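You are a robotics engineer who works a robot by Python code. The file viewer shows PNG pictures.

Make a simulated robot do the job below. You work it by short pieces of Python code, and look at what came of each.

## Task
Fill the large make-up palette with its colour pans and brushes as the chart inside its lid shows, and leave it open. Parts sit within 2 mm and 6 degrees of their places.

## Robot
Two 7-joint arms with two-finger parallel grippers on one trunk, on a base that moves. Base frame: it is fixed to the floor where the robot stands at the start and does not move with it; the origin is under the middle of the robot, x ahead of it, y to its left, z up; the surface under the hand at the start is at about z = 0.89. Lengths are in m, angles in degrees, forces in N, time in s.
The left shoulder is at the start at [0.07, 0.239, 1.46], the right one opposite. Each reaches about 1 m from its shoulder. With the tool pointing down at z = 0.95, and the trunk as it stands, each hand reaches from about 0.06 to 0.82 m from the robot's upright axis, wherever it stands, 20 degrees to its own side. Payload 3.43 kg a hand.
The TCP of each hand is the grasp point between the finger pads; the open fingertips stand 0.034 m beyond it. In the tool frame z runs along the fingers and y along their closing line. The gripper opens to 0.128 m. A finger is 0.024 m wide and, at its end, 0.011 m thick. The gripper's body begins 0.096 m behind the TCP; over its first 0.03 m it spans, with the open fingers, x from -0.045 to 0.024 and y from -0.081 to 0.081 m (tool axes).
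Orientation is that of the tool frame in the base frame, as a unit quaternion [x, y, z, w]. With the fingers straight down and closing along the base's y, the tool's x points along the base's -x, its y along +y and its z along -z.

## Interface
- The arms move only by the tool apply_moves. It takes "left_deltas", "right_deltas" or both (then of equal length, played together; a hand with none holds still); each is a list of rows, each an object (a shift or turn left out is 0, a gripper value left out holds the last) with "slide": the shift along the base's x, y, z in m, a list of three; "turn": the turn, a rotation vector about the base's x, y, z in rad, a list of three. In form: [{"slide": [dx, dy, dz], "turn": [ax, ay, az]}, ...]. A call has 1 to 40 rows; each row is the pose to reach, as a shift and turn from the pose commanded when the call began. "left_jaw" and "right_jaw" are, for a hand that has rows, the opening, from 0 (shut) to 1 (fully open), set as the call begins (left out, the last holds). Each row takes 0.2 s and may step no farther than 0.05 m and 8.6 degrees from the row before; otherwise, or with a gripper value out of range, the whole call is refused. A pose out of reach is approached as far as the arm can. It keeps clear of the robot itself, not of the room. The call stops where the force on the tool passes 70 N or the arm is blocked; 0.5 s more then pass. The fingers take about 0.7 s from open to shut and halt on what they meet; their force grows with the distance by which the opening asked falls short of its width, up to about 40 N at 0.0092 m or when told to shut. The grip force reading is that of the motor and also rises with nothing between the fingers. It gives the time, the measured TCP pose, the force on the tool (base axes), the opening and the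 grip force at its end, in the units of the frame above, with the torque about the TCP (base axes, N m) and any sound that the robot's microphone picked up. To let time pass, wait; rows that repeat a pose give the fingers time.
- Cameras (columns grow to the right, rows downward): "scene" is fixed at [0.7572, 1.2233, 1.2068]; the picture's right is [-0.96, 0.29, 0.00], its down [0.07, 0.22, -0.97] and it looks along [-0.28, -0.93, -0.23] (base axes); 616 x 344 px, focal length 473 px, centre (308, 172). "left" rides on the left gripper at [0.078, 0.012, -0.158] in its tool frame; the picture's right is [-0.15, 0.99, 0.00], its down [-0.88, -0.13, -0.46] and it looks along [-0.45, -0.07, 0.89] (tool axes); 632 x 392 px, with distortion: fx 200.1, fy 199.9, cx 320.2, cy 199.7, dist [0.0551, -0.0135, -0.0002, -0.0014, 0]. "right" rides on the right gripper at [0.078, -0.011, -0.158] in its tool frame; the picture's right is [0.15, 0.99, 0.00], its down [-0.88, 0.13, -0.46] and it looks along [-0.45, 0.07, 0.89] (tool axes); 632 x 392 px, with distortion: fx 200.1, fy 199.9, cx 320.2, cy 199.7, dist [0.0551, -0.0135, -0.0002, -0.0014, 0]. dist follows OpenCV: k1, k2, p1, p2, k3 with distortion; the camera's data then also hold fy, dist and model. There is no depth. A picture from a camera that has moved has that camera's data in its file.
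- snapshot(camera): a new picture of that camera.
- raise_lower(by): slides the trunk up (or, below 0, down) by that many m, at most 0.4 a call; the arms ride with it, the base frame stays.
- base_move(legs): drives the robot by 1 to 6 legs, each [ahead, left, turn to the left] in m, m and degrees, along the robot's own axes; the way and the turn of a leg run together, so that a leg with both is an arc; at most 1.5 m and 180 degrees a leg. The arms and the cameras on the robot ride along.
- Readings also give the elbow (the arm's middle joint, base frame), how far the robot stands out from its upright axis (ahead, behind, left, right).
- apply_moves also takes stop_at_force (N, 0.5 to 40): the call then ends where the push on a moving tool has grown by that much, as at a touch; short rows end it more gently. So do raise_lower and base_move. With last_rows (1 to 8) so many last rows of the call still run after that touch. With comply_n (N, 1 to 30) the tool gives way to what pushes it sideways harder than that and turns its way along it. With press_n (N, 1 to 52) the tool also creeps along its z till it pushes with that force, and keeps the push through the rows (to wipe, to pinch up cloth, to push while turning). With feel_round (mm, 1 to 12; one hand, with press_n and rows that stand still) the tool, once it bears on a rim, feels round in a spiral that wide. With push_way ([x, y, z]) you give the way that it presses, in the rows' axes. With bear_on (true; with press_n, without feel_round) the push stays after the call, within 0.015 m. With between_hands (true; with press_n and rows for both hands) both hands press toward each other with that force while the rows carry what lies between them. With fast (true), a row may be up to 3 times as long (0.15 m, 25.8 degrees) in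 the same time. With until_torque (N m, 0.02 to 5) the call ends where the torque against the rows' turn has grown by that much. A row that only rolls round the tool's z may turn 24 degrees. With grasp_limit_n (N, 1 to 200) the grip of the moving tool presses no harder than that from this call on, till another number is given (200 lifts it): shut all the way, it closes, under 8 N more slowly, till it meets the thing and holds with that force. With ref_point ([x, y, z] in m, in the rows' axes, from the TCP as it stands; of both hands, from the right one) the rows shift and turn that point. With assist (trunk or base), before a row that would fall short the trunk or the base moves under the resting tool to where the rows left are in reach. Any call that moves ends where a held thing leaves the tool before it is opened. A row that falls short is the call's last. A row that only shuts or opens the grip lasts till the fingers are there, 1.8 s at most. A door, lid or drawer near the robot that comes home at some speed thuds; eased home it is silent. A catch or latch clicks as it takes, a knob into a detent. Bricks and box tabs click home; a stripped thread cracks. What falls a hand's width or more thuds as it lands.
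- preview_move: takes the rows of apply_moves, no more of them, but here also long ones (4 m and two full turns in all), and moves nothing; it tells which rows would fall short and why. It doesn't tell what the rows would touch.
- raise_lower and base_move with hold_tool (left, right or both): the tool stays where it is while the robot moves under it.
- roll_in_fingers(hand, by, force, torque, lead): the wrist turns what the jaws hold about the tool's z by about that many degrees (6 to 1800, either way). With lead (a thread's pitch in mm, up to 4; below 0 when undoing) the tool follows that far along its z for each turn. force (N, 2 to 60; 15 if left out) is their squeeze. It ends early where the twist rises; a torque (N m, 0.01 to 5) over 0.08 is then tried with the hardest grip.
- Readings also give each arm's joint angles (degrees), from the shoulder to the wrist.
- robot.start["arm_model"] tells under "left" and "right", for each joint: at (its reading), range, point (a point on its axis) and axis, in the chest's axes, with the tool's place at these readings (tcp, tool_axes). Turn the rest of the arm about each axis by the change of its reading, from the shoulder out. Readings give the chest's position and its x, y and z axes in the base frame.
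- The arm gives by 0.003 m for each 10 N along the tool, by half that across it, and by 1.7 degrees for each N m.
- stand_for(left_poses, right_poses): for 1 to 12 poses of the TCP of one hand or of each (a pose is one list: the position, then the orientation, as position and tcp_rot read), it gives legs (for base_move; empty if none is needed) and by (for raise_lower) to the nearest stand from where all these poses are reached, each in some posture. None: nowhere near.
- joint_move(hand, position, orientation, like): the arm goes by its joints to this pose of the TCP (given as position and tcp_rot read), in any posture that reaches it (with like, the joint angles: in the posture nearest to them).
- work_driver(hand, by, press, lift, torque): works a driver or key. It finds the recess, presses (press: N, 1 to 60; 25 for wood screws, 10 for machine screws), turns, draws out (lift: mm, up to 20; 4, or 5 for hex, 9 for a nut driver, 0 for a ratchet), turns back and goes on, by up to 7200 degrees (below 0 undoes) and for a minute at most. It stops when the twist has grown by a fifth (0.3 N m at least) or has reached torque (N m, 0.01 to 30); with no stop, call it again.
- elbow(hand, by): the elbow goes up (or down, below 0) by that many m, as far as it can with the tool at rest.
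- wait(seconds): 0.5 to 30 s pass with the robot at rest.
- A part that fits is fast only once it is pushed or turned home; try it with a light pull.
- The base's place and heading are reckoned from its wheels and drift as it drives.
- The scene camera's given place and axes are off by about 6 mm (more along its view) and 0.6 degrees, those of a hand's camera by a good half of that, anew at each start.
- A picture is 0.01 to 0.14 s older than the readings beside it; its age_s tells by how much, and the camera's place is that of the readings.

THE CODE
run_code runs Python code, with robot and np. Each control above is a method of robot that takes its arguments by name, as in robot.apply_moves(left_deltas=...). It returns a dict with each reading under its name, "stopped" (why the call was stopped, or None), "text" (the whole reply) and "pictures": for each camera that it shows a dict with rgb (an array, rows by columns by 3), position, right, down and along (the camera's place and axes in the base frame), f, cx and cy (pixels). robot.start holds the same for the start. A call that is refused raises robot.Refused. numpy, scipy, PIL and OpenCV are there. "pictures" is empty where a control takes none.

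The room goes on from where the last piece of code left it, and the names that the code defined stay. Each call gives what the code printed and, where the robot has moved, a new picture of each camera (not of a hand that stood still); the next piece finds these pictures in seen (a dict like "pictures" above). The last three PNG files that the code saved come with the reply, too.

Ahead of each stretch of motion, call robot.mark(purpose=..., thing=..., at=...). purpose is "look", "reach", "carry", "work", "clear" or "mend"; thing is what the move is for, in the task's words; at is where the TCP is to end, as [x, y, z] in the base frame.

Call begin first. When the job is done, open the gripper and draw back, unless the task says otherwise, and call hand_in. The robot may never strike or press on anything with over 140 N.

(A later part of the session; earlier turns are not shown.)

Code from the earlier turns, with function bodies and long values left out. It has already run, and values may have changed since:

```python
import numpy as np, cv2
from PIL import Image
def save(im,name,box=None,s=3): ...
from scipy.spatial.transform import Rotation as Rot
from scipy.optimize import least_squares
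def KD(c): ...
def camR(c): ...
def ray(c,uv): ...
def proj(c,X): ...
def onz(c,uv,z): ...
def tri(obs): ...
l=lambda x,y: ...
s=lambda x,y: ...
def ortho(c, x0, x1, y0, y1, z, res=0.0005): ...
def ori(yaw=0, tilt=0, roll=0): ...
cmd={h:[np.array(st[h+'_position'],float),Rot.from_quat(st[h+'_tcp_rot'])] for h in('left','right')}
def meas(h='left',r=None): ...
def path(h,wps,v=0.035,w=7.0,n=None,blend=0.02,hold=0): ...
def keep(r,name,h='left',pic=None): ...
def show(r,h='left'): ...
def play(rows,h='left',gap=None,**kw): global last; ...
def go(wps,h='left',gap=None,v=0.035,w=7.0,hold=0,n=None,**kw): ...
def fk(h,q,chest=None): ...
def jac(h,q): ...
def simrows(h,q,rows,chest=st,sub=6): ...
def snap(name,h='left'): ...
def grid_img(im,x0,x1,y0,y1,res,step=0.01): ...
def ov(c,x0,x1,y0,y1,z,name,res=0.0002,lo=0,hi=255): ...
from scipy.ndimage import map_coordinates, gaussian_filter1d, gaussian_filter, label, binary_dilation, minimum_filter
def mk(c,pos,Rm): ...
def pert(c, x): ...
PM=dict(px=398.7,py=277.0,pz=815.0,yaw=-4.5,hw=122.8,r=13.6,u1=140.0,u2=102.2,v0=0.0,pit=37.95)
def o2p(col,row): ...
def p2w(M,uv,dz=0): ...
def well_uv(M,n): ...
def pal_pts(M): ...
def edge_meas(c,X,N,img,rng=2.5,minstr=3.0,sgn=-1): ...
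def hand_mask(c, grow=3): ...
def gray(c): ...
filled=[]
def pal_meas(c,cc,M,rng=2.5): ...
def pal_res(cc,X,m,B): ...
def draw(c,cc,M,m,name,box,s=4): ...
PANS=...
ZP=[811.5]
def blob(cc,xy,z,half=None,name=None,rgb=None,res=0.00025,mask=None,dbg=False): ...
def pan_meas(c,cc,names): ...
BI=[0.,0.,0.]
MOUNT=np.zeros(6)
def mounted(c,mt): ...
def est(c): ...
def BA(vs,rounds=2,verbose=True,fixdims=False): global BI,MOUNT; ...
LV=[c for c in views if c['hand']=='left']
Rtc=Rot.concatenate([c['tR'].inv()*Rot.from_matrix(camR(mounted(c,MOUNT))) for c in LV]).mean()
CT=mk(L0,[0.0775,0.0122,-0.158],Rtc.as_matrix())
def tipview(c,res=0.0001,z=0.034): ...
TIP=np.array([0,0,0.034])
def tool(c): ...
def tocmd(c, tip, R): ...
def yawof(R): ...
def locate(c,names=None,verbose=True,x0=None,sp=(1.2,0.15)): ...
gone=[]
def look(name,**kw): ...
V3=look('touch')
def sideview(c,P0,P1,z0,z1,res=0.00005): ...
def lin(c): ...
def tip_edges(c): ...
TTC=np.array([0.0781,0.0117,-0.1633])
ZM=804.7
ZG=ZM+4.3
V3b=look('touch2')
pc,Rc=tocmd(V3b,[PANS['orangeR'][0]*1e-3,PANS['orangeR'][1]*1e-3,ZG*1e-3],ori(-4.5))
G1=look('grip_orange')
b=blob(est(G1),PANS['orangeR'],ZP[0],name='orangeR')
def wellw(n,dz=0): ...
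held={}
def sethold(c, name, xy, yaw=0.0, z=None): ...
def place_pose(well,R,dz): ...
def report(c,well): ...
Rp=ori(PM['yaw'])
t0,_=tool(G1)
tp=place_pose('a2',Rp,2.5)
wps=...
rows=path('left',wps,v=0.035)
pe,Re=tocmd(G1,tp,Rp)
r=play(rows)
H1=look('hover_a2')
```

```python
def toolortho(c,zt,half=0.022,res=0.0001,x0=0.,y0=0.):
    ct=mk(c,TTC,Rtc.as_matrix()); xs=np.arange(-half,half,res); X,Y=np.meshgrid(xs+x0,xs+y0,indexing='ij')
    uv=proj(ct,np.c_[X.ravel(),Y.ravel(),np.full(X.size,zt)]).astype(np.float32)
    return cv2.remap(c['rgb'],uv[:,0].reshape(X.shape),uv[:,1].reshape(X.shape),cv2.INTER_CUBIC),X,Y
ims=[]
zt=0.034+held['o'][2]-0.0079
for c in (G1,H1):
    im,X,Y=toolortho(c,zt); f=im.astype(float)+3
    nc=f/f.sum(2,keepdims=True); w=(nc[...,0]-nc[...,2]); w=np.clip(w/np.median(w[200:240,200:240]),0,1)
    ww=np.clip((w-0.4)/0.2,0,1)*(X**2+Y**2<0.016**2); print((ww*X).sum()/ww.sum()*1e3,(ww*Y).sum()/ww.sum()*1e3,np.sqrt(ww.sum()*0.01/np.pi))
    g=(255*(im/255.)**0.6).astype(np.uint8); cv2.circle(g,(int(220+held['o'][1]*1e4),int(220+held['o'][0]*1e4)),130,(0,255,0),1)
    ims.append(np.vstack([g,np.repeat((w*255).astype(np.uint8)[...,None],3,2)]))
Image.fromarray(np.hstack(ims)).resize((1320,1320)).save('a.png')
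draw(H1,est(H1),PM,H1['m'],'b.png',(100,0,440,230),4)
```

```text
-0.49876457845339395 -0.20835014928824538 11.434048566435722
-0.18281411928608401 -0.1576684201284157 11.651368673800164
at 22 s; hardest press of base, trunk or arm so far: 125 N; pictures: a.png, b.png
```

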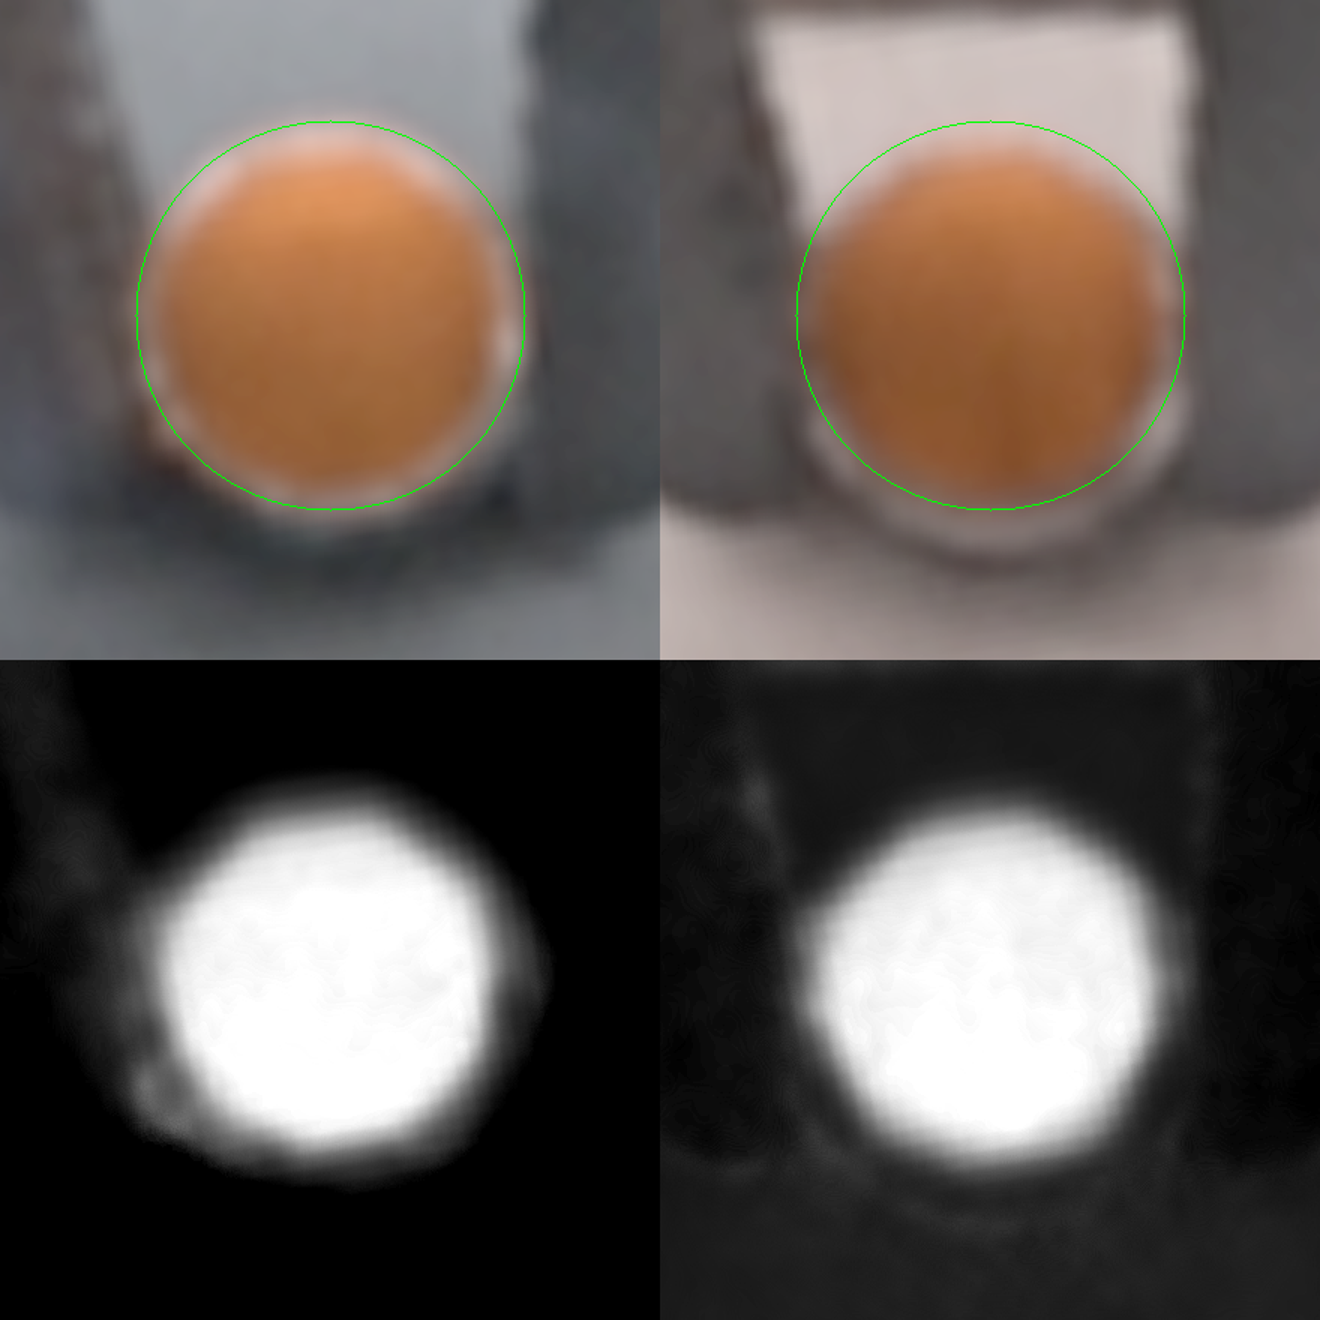

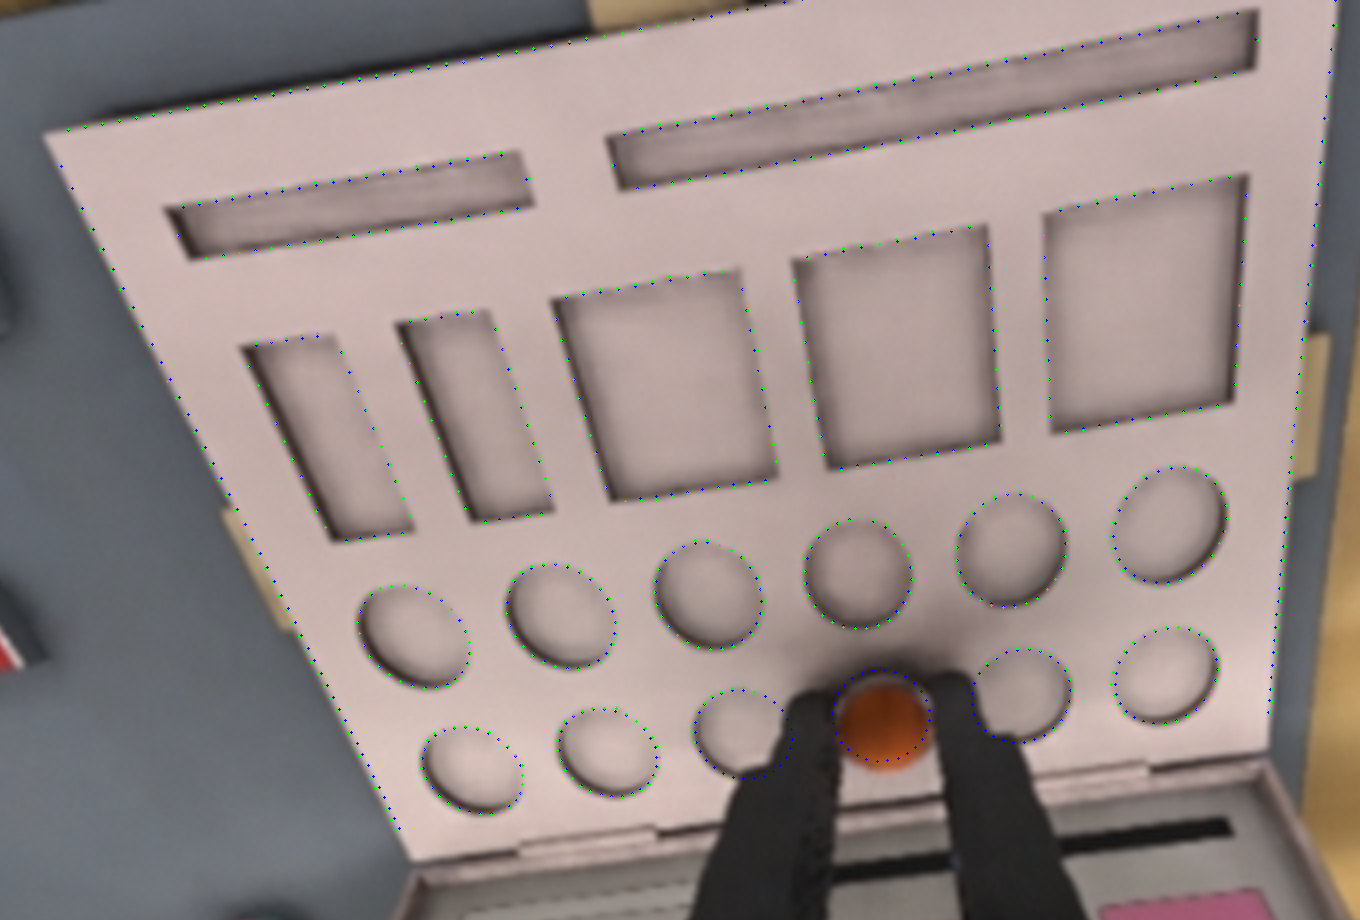

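```python
def pal_res(cc,X,m,B):
    e=((m['uv']-proj(cc,X[m['idx']]))*m['nn']).sum(1)
    w=np.clip(m['wall']/0.15,0,1); bias=np.where(m['G']=='o',B[0],B[1]*w+B[2]*(1-w))
    sig=np.sqrt(0.14**2+(1.2/m['st'])**2)
    return (e-bias)/sig
def locate(c,names=None,verbose=True,x0=None,sp=(1.2,0.15)):
    names=list(PANS) if names is None else names
    base=mounted(c,MOUNT); x=np.r_[c.get('x',np.zeros(6) if x0 is None else x0),BI]; X=pal_pts(PM)[0]
    for rd in range(3):
        cc=pert(base,x); m=pal_meas(c,cc,PM,rng=3.0 if rd==0 else 1.5); pm=pan_meas(c,cc,names) if rd!=1 else pm
        def f(xv):
            cc=pert(base,xv); e=pal_res(cc,X,m,xv[6:]); R_=[0.5*np.sign(e)*np.sqrt(2*2.25*(np.sqrt(1+e*e/2.25)-1))]
            for n,b in pm.items():
                e=(proj(cc,np.r_[PANS[n],ZP[0]]*1e-3)[0]-b['uv'])/0.2; R_.append(np.sign(e)*np.sqrt(2*4*(np.sqrt(1+e*e/4)-1)))
            R_.append(xv[:6]/np.array([sp[0]]*3+[sp[1]]*3)); R_.append((xv[6:]-BI)/0.1); return np.concatenate(R_)
        so=least_squares(f,x,method='lm'); x=so.x
    c['x']=x[:6]; c['B']=x[6:]; c['m']=m; c['pm']=pm; cov=np.linalg.inv(so.jac.T@so.jac)[:6,:6]; t,R=tool(c)
    d=(t-est(c)['position'])*1e3; Jt=np.c_[np.eye(3),-np.radians(1)*np.array([[0,-d[2],d[1]],[d[2],0,-d[0]],[-d[1],d[0],0]])]
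    c['sd']=np.sqrt(np.diag(Jt@cov@Jt.T))
    if verbose:
        e=pal_res(est(c),X,m,x[6:])
        print(c['name'],'x',np.round(x,2),'edges',len(e),'rms',round(float(np.sqrt(np.mean(e**2))),2) if len(e) else None,'pans',len(pm),'\n   tip',np.round(t*1e3,2),'sd',np.round(c['sd'],2),'yaw',round(yawof(R),2),'z',np.round(R.apply([0,0,1]),4),'| tcp-cmd',np.round((t-R.apply(TIP)-c['cmd'][0])*1e3,2))
    return c
locate(G1); locate(H1)
held['o'][:2]=[-0.0006,-0.0001]
d=report(H1,'a2')
def insert(d,depth=3.3,f=4,step=1.0,turn=(0,0,0)):
    dz=d[2]+depth; n=int(np.ceil(dz/step))
    rows=[{'slide':[-d[0]*1e-3,-d[1]*1e-3,-dz*1e-3*k/n],'turn':list(turn)} for k in range(0 if np.hypot(d[0],d[1])>0.5 else 1,n+1)]
    return play(rows,stop_at_force=f)
r=insert(d)
I1=look('in_a2'); report(I1,'a2')
save(I1['rgb'],'a.png',(270,130,380,215),10)
```

```text
grip_orange x [ 0.71  0.24 -0.25  0.09 -0.04 -0.07  0.49 -0.24 -0.24] edges 509 rms 1.19 pans 5 
   tip [511.65  77.2  808.4 ] sd [0.04 0.03 0.07] yaw -4.75 z [-0.004   0.0008 -1.    ] | tcp-cmd [ 1.66  0.58 -6.09]
hover_a2 x [ 1.   -0.91 -0.13  0.03  0.13  0.13  0.58 -0.38 -0.35] edges 691 rms 1.46 pans 6 
   tip [542.66 286.18 821.08] sd [0.02 0.03 0.1 ] yaw -4.35 z [ 0.0026  0.0038 -1.    ] | tcp-cmd [ 1.97  1.64 -5.99]
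  part - well mm [0.   1.12 2.52] up [-0.0063 -0.0031  1.    ] yaw-pal 4.87
left t 23.8 pos [0.5397 0.2857 0.8567] err mm [0. 0. 0.] rot err [0. 0. 0.] F [-1.5, 1.7, 1.4] gap 0.0253 gf 11.8 stopped stopped in row 7 (left hand): the force on the tool changed by as much as was asked; the commanded pose now lies on the row's line, as far along as the tool got
in_a2 x [ 1.93 -1.01 -0.75  0.1   0.06 -0.04  0.59 -0.4  -0.35] edges 681 rms 1.45 pans 6 
   tip [542.82 284.84 817.12] sd [0.02 0.03 0.1 ] yaw -4.33 z [-0.0034  0.003  -1.    ] | tcp-cmd [ 3.23 -0.96 -5.58]
  part - well mm [ 0.14 -0.22 -1.45] up [-0.0004 -0.0022  1.    ] yaw-pal 4.89
at 24 s; hardest press of base, trunk or arm so far: 125 N; pictures: scene, left, a.png
```

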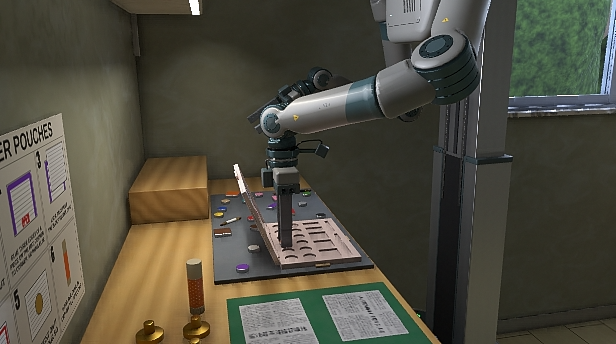

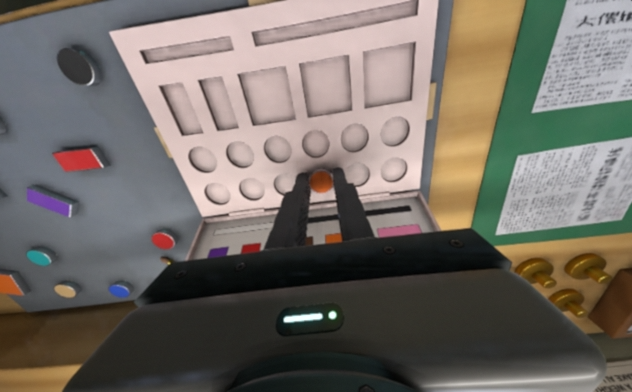

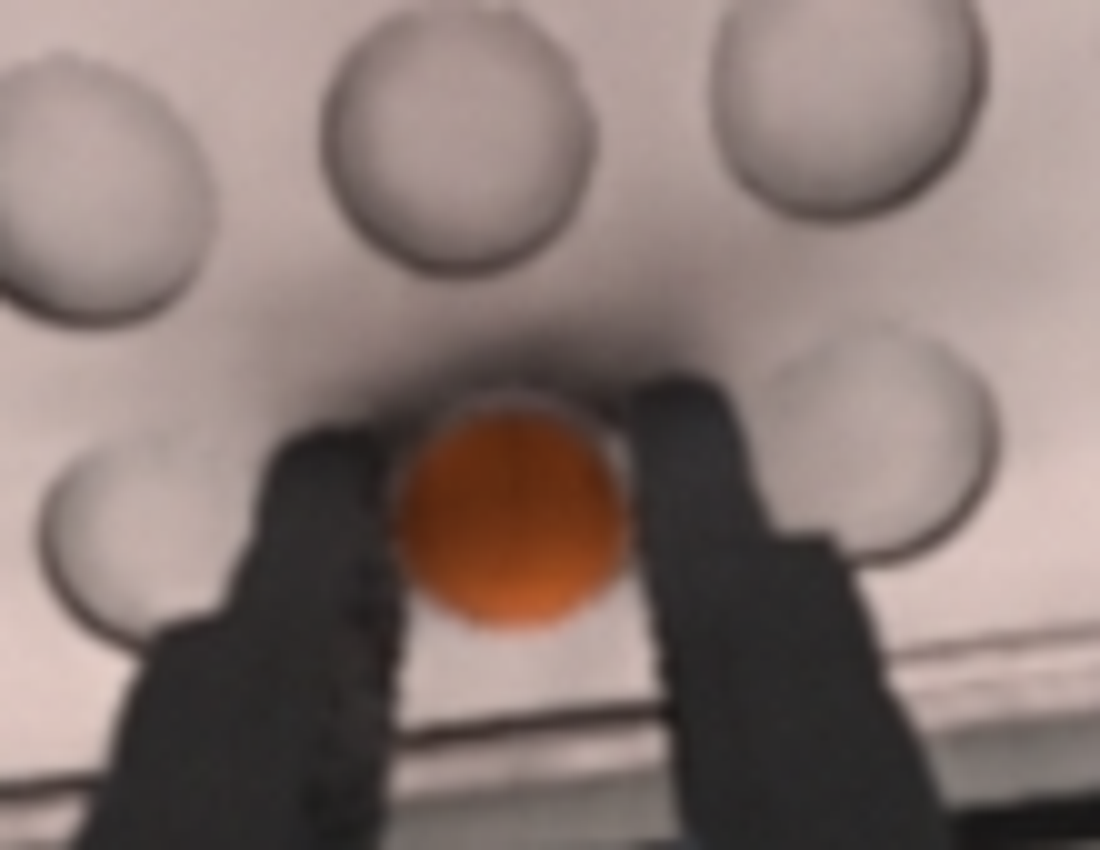

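```python
rows=[{'slide':[-0.0003,0.0004,-0.0005*k]} for k in (1,2,3,4,4,4)]
r=play(rows,stop_at_force=8); print(r['text'].split('right_position')[0]); print(r['text'].split('stops so far')[-1])
I2=look('in_a2b'); report(I2,'a2')
save(I2['rgb'],'a.png',(270,130,380,215),10)
```

```text
left t 25.1 pos [0.5395 0.2858 0.8566] err mm [ 0.1 -0.3  1.9] rot err [-0.13 -0.34 -0.  ] F [0.3, 1.4, 5.0] gap 0.0253 gf 12.2 stopped None
time: 25.1
left_position: [0.5395, 0.2858, 0.8566]
left_tcp_rot: [0.038, 0.999, 0.0, 0.001]
left_force: [0.3, 1.4, 5.0]
left_mean force: [-0.54, 0.95, 4.61]
left_wrist_torque: [0.02, 0.1, -0.03]
left_finger_gap: 0.0253
left_finger_force: 12.2
left_joint angles: [38.5, 40.5, -68.0, 88.6, 52.4, -75.2, 41.0]
left_elbow: [0.2918, 0.4954, 1.1973]

: 2
in_a2b x [ 1.25 -1.06 -0.71  0.04 -0.02  0.02  0.58 -0.39 -0.35] edges 685 rms 1.51 pans 6 
   tip [542.78 284.84 817.  ] sd [0.02 0.03 0.1 ] yaw -4.31 z [ 0.0019  0.0006 -1.    ] | tcp-cmd [ 3.31 -1.28 -3.7 ]
  part - well mm [ 0.12 -0.23 -1.56] up [-0.0056  0.0002  1.    ] yaw-pal 4.91
at 25 s; hardest press of base, trunk or arm so far: 125 N; pictures: scene, a.png
```

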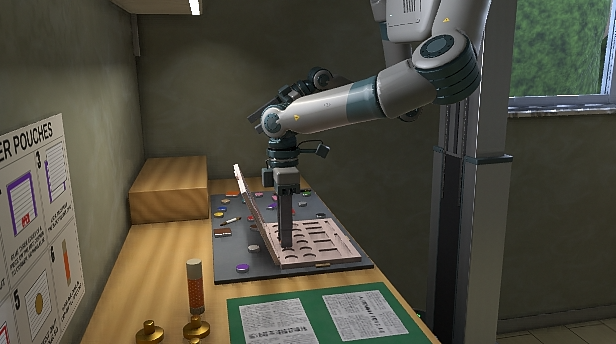

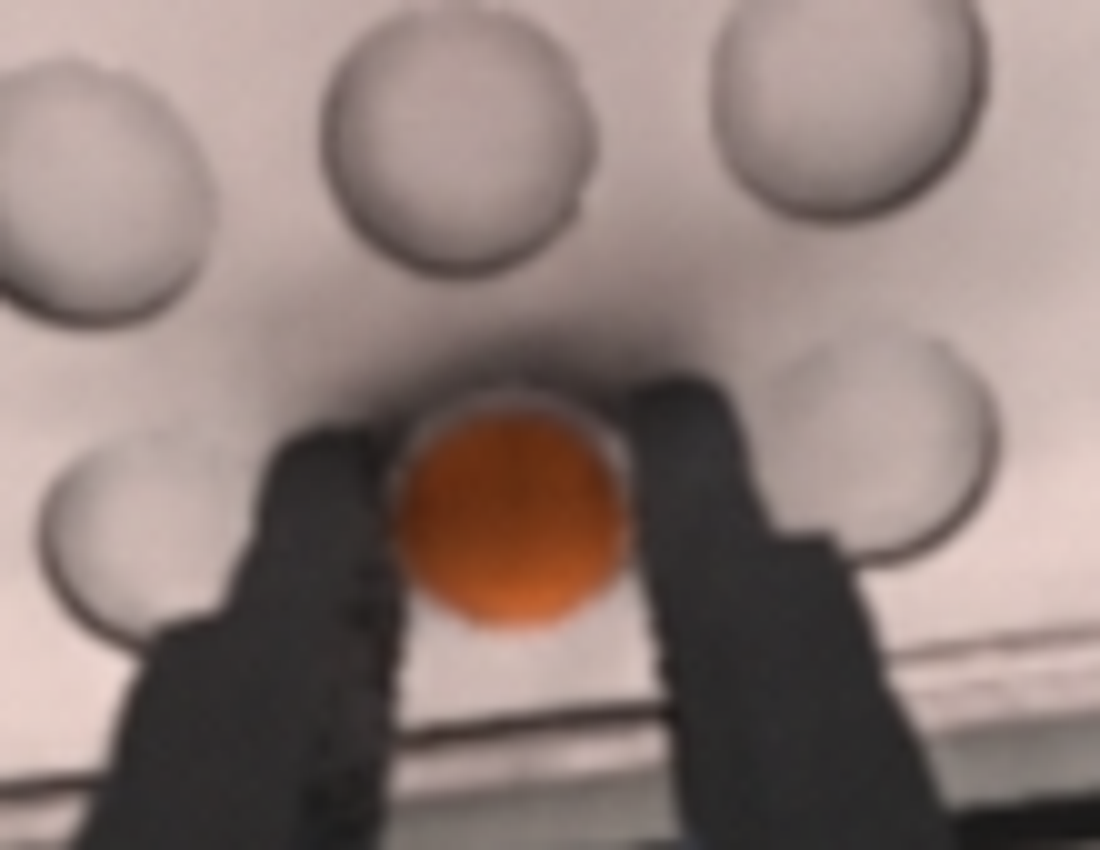

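```python
def inhand(c,zt,r=0.016,x0=0.):
    im,X,Y=toolortho(c,zt,x0=x0); f=im.astype(float)+3
    nc=f/f.sum(2,keepdims=True)-1/3; c0=np.median(nc[190:250,190:250].reshape(-1,3),0); w=np.clip(nc@c0/(c0@c0),0,1)
    ww=np.clip((w-0.4)/0.2,0,1)*((X-x0)**2+Y**2<r**2); return np.array([(ww*X).sum()/ww.sum()*1e3,(ww*Y).sum()/ww.sum()*1e3,np.sqrt(ww.sum()*0.01/np.pi)])
for c in (G1,H1,I1,I2): print(c['name'],inhand(c,zt))
robot.mark(purpose='work',thing='orange round colour pan',at=[0.5395,0.2858,0.854])
r=play([{'slide':[0,0,0]}]*3,press_n=14,feel_round=2,grasp_limit_n=25); print(r['text'].split('right_position')[0]); print(r['text'].split('stops so far')[-1])
cmd['left']=list(meas())
I3=look('in_a2c'); report(I3,'a2'); print(inhand(I3,zt))
save(I3['rgb'],'a.png',(270,130,380,215),10)
```

```text
grip_orange [-0.5014 -0.2117 11.4475]
hover_a2 [-0.182  -0.1578 11.6847]
in_a2 [-0.1879 -0.1055 11.6818]
in_a2b [-0.2259 -0.1345 11.6587]
left t 41.8 pos [0.5405 0.2854 0.8558] err mm [ 1.1 -0.7  1.1] rot err [-0.14 -0.57 -0.34] F [4.0, -1.1, 8.6] gap 0.0247 gf 23.6 stopped None
time: 41.8
left_position: [0.5405, 0.2854, 0.8558]
left_tcp_rot: [0.041, 0.999, 0.0, 0.003]
left_force: [4.0, -1.1, 8.6]
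left_mean force: [-0.04, 0.85, 7.93]
left_wrist_torque: [-0.04, 0.0, 0.09]
left_finger_gap: 0.0247
left_finger_force: 23.6
left_joint angles: [37.4, 40.4, -66.3, 88.9, 51.5, -75.9, 40.0]
left_elbow: [0.29, 0.4944, 1.1967]

: 2
in_a2c x [ 0.67 -1.26 -1.51 -0.07 -0.06  0.35  0.65 -0.43 -0.32] edges 689 rms 1.57 pans 6 
   tip [541.89 284.73 817.27] sd [0.02 0.03 0.1 ] yaw -4.46 z [ 0.0076 -0.0004 -1.    ] | tcp-cmd [ 1.13 -0.66 -4.53]
  part - well mm [-0.75 -0.35 -1.29] up [-0.0114  0.0012  0.9999] yaw-pal 4.76
[-0.1205 -0.1441 11.7182]
at 42 s; hardest press of base, trunk or arm so far: 125 N; pictures: scene, a.png
```

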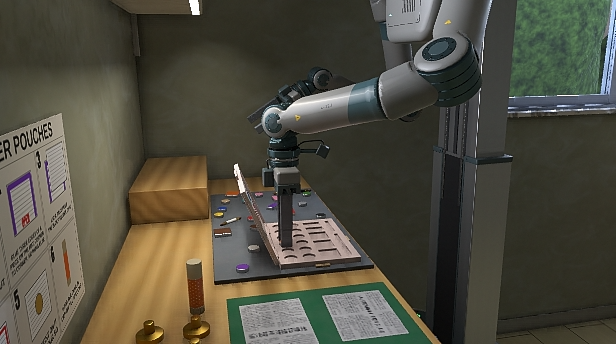

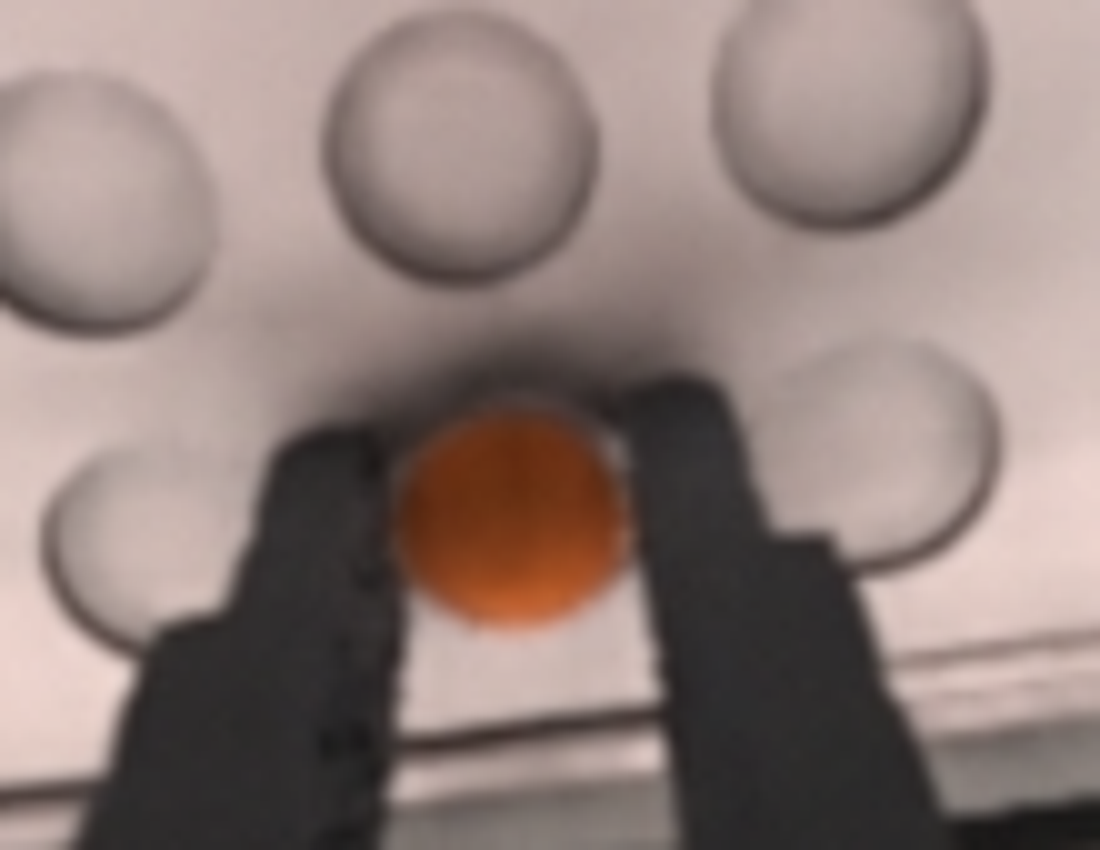

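```python
print(r['text'])
sc=robot.snapshot(camera='scene')['pictures']['scene']
Image.fromarray(sc['rgb'][222:262,262:316]).resize((54*24,40*24),Image.NEAREST).save('a.png')
ims=[]
for c in (H1,I2,I3):
    im,X,Y=toolortho(c,zt,half=0.028); ims.append(np.clip(255*(im/140.)**0.7,0,255).astype(np.uint8))
Image.fromarray(np.hstack(ims)).save('b.png')
```

```text
time: 41.8
left_position: [0.5405, 0.2854, 0.8558]
left_tcp_rot: [0.041, 0.999, 0.0, 0.003]
left_force: [4.0, -1.1, 8.6]
left_mean force: [-0.04, 0.85, 7.93]
left_wrist_torque: [-0.04, 0.0, 0.09]
left_finger_gap: 0.0247
left_finger_force: 23.6
left_joint angles: [37.4, 40.4, -66.3, 88.9, 51.5, -75.9, 40.0]
left_elbow: [0.29, 0.4944, 1.1967]
right_position: [0.4763, -0.289, 1.0235]
right_tcp_rot: [-0.027, 0.878, -0.048, 0.476]
right_force: [-0.3, -0.4, 0.4]
right_mean force: [-0.02, 0.05, 0.01]
right_wrist_torque: [0.01, -0.02, 0.0]
right_finger_gap: 0.128
right_finger_force: 0.1
right_joint angles: [-20.1, 6.5, 2.0, 133.6, 0.1, -56.5, 0.5]
right_elbow: [-0.0447, -0.2901, 1.0493]
left joints allow a turn about the tool's z of: [230.0, -190.0]
the left tool went since the first touch: [-0.0005, -0.0002, 0.0001]
trunk travel left (down, up): [-0.94, 0.0]
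robot x, y, heading: [-0.0034, 0.0003, 0.2]
stands out: [0.594, 0.299, 0.58, 0.369]
chest position: [0.0032, -0.0016, 1.4603]
chest axes: [[1.0, 0.0014, -0.002], [-0.0014, 1.0, 0.0], [0.002, 0.0, 1.0]]
hardest press of base, trunk or arm so far: 125 N
stops so far: 2
at 42 s; hardest press of base, trunk or arm so far: 125 N; pictures: a.png, b.png
```

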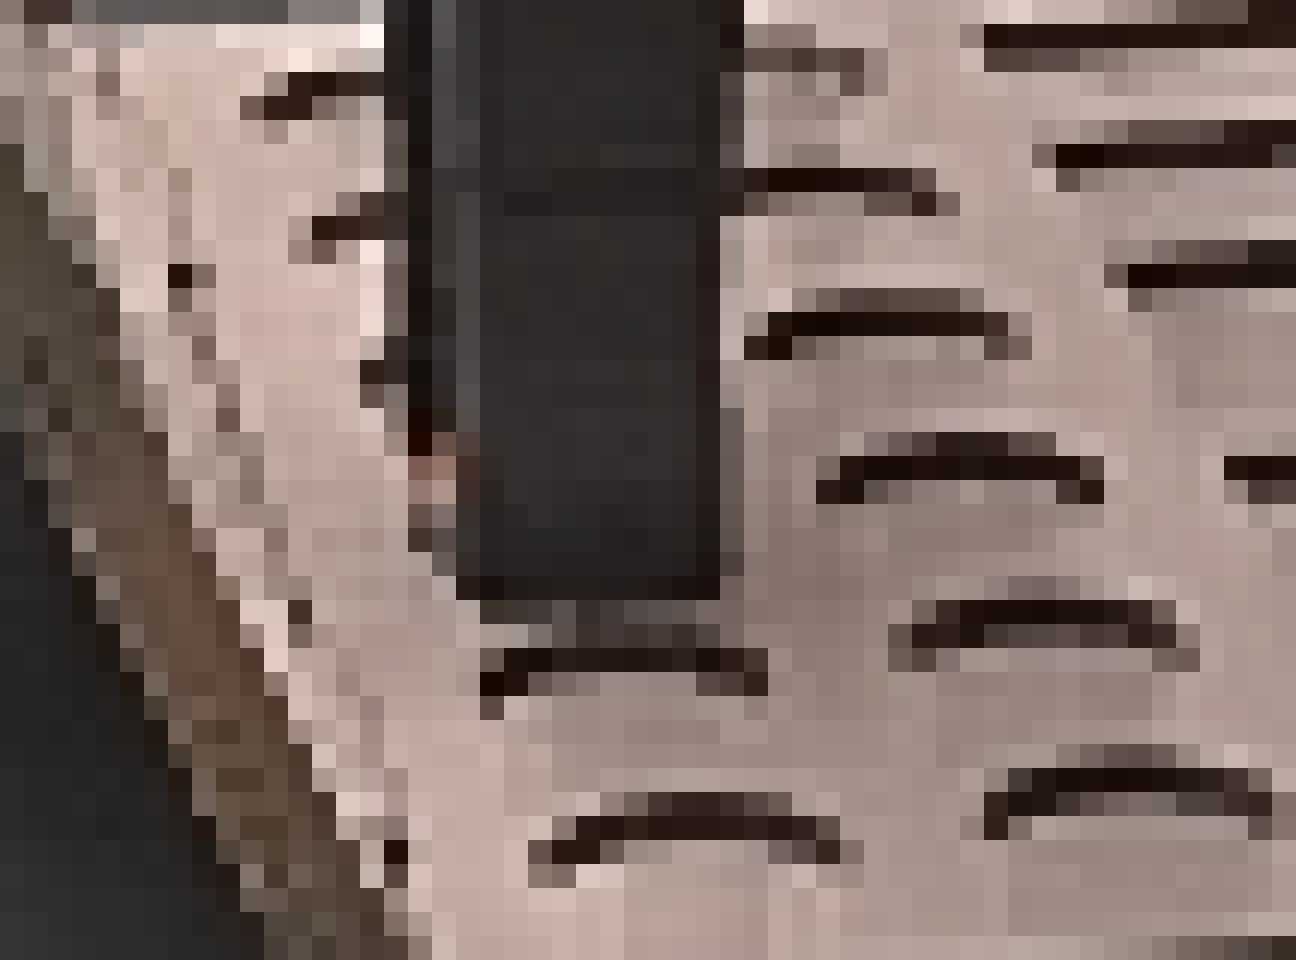

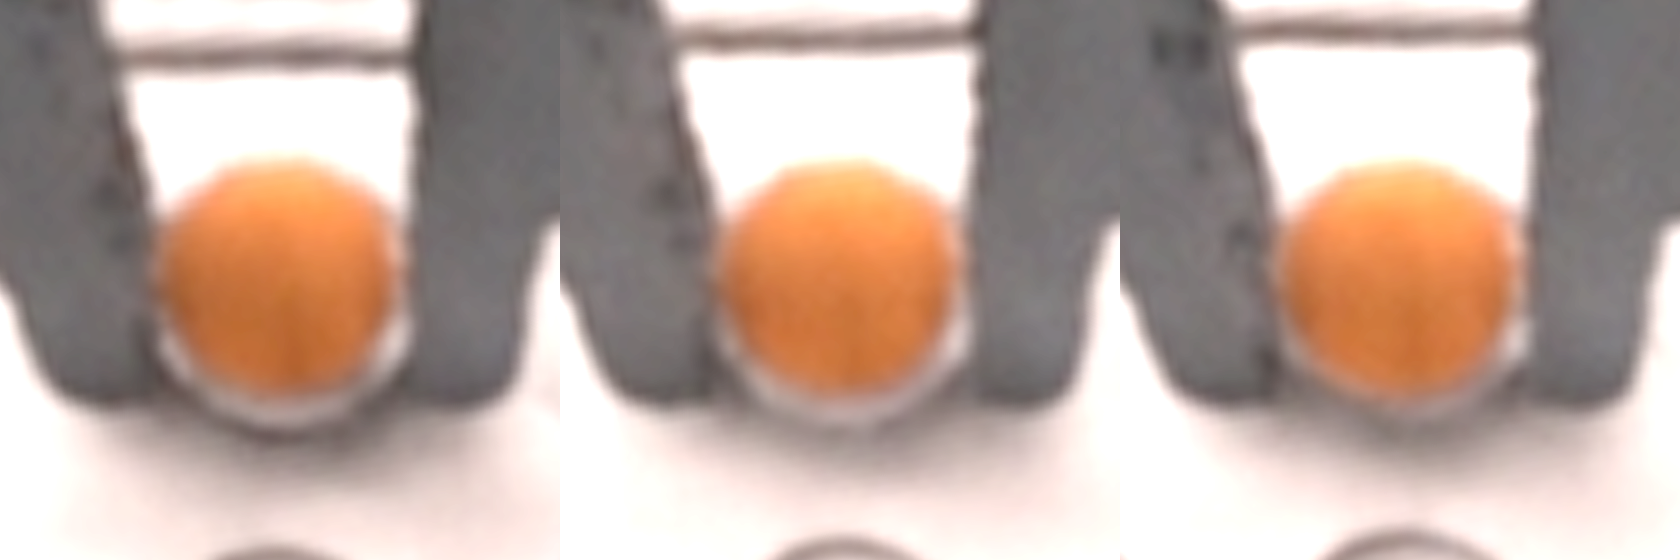

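```python
r=play([{'slide':[0.0009,0,0]}]*5,press_n=22); print(r['text'].split('right_position')[0]); print(r['text'].split('right_elbow')[-1])
cmd['left']=list(meas())
I4=look('in_a2d'); report(I4,'a2'); print(inhand(I4,zt))
```

```text
left t 43.0 pos [0.5404 0.2856 0.8557] err mm [-1.   0.2 -0.1] rot err [-0.11  0.12  0.23] F [0.0, 0.3, 21.1] gap 0.0247 gf 22.6 stopped None
time: 43.0
left_position: [0.5404, 0.2856, 0.8557]
left_tcp_rot: [0.039, 0.999, -0.001, 0.002]
left_force: [0.0, 0.3, 21.1]
left_mean force: [0.15, 0.5, 20.76]
left_wrist_torque: [0.09, 0.24, -0.07]
left_finger_gap: 0.0247
left_finger_force: 22.6
left_joint angles: [37.4, 40.2, -66.2, 88.3, 51.7, -75.9, 39.9]
left_elbow: [0.2894, 0.4912, 1.1948]

: [-0.0432, -0.2886, 1.0494]
left joints allow a turn about the tool's z of: [230.0, -190.0]
trunk travel left (down, up): [-0.94, 0.0]
robot x, y, heading: [-0.0035, 0.0004, 0.2]
stands out: [0.595, 0.299, 0.578, 0.37]
chest position: [0.0003, -0.0025, 1.4598]
chest axes: [[1.0, 0.0017, -0.0004], [-0.0017, 1.0, 0.0003], [0.0004, -0.0003, 1.0]]
hardest press of base, trunk or arm so far: 125 N
stops so far: 2
in_a2d x [ 0.86 -1.08 -0.33  0.04 -0.1   0.24  0.64 -0.42 -0.32] edges 689 rms 1.58 pans 6 
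   tip [541.87 284.95 817.2 ] sd [0.02 0.03 0.1 ] yaw -4.19 z [ 0.0057 -0.0006 -1.    ] | tcp-cmd [ 1.28 -0.63 -4.5 ]
  part - well mm [-0.77 -0.12 -1.36] up [-0.0095  0.0013  1.    ] yaw-pal 5.03
[-0.1294 -0.1419 11.7238]
at 43 s; hardest press of base, trunk or arm so far: 125 N; pictures: scene
```

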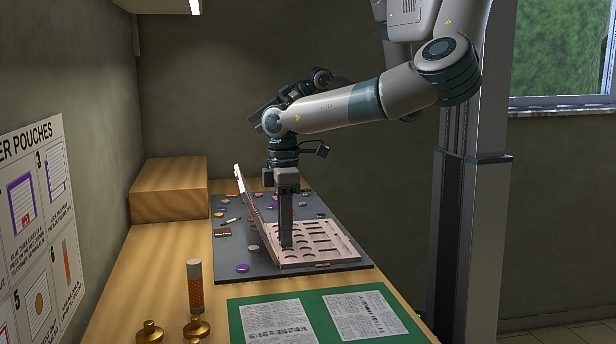

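```python
r=robot.wait(seconds=0.5); last=r; print(r['text'].split('right_position')[0])
I5=look('in_a2e'); report(I5,'a2')
```

```text
time: 43.6
left_position: [0.5404, 0.2856, 0.8557]
left_tcp_rot: [0.039, 0.999, -0.001, 0.002]
left_force: [0.8, 0.1, 21.3]
left_mean force: [-0.11, 0.1, 21.36]
left_wrist_torque: [0.07, 0.19, -0.09]
left_finger_gap: 0.0247
left_finger_force: 22.7
left_joint angles: [37.4, 40.2, -66.2, 88.4, 51.7, -75.9, 39.9]
left_elbow: [0.2894, 0.4912, 1.1948]

in_a2e x [ 0.84 -1.09 -0.34  0.04 -0.11  0.24  0.64 -0.42 -0.32] edges 688 rms 1.58 pans 6 
   tip [541.87 284.95 817.2 ] sd [0.02 0.03 0.1 ] yaw -4.18 z [ 0.0058 -0.0006 -1.    ] | tcp-cmd [ 1.28 -0.63 -4.5 ]
  part - well mm [-0.77 -0.12 -1.36] up [-0.0095  0.0013  1.    ] yaw-pal 5.04
at 44 s; hardest press of base, trunk or arm so far: 125 N; pictures: scene
```

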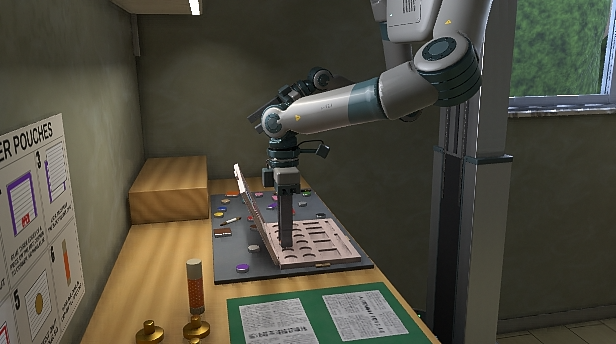

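```python
robot.mark(purpose='clear',thing='orange round colour pan',at=[0.535,0.25,0.89])
r=play([{'slide':[0,0,0.0025]}]*3,gap=0.032)
r=play([{'slide':s_} for s_ in ([0,0,0.008],[0,0,0.02],[-0.004,-0.012,0.034],[-0.008,-0.035,0.042])])
filled.append('a2'); cmd['left'][0]=meas()[0]
O1=look('after_a2')
b=blob(est(O1),wellw('a2')[:2]*1e3,818.5,name='orangeR'); print(b,wellw('a2'))
save(O1['rgb'],'a.png',(270,110,420,215),10)
Image.fromarray(robot.snapshot(camera='scene')['pictures']['scene']['rgb'][222:262,262:316]).resize((54*24,40*24),Image.NEAREST).save('b.png')
```

```text
left t 44.5 pos [0.5402 0.285  0.8557] err mm [-0.2 -0.6 -2.5] rot err [0.12 0.11 0.23] F [0.4, -3.0, 16.3] gap 0.0313 gf 0.1 stopped None
left t 46.6 pos [0.5296 0.2519 0.8912] err mm [-2.8  1.3 -9. ] rot err [0.01 0.23 0.23] F [0.1, -0.8, -0.1] gap 0.0317 gf 0.0 stopped None
after_a2 x [-0.57 -1.22  0.11 -0.13  0.01  0.26  0.59 -0.44 -0.28] edges 724 rms 1.41 pans 8 
   tip [531.84 251.85 853.13] sd [0.05 0.04 0.1 ] yaw -4.02 z [ 0.0029 -0.0015 -1.    ] | tcp-cmd [ 2.14 -0.   -4.07]
{'X': array([0.5423, 0.2886, 0.8185]), 'uv': array([352.2139, 171.1915]), 'area': np.float64(316.91855712688414), 'a2': np.float64(13.548888638298989), 'a4': np.float64(-27.79365097271353), 'col': array([243., 131.,  58.])} [0.5433 0.2849 0.8148]
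at 47 s; hardest press of base, trunk or arm so far: 125 N; pictures: scene, left, a.png, b.png
```

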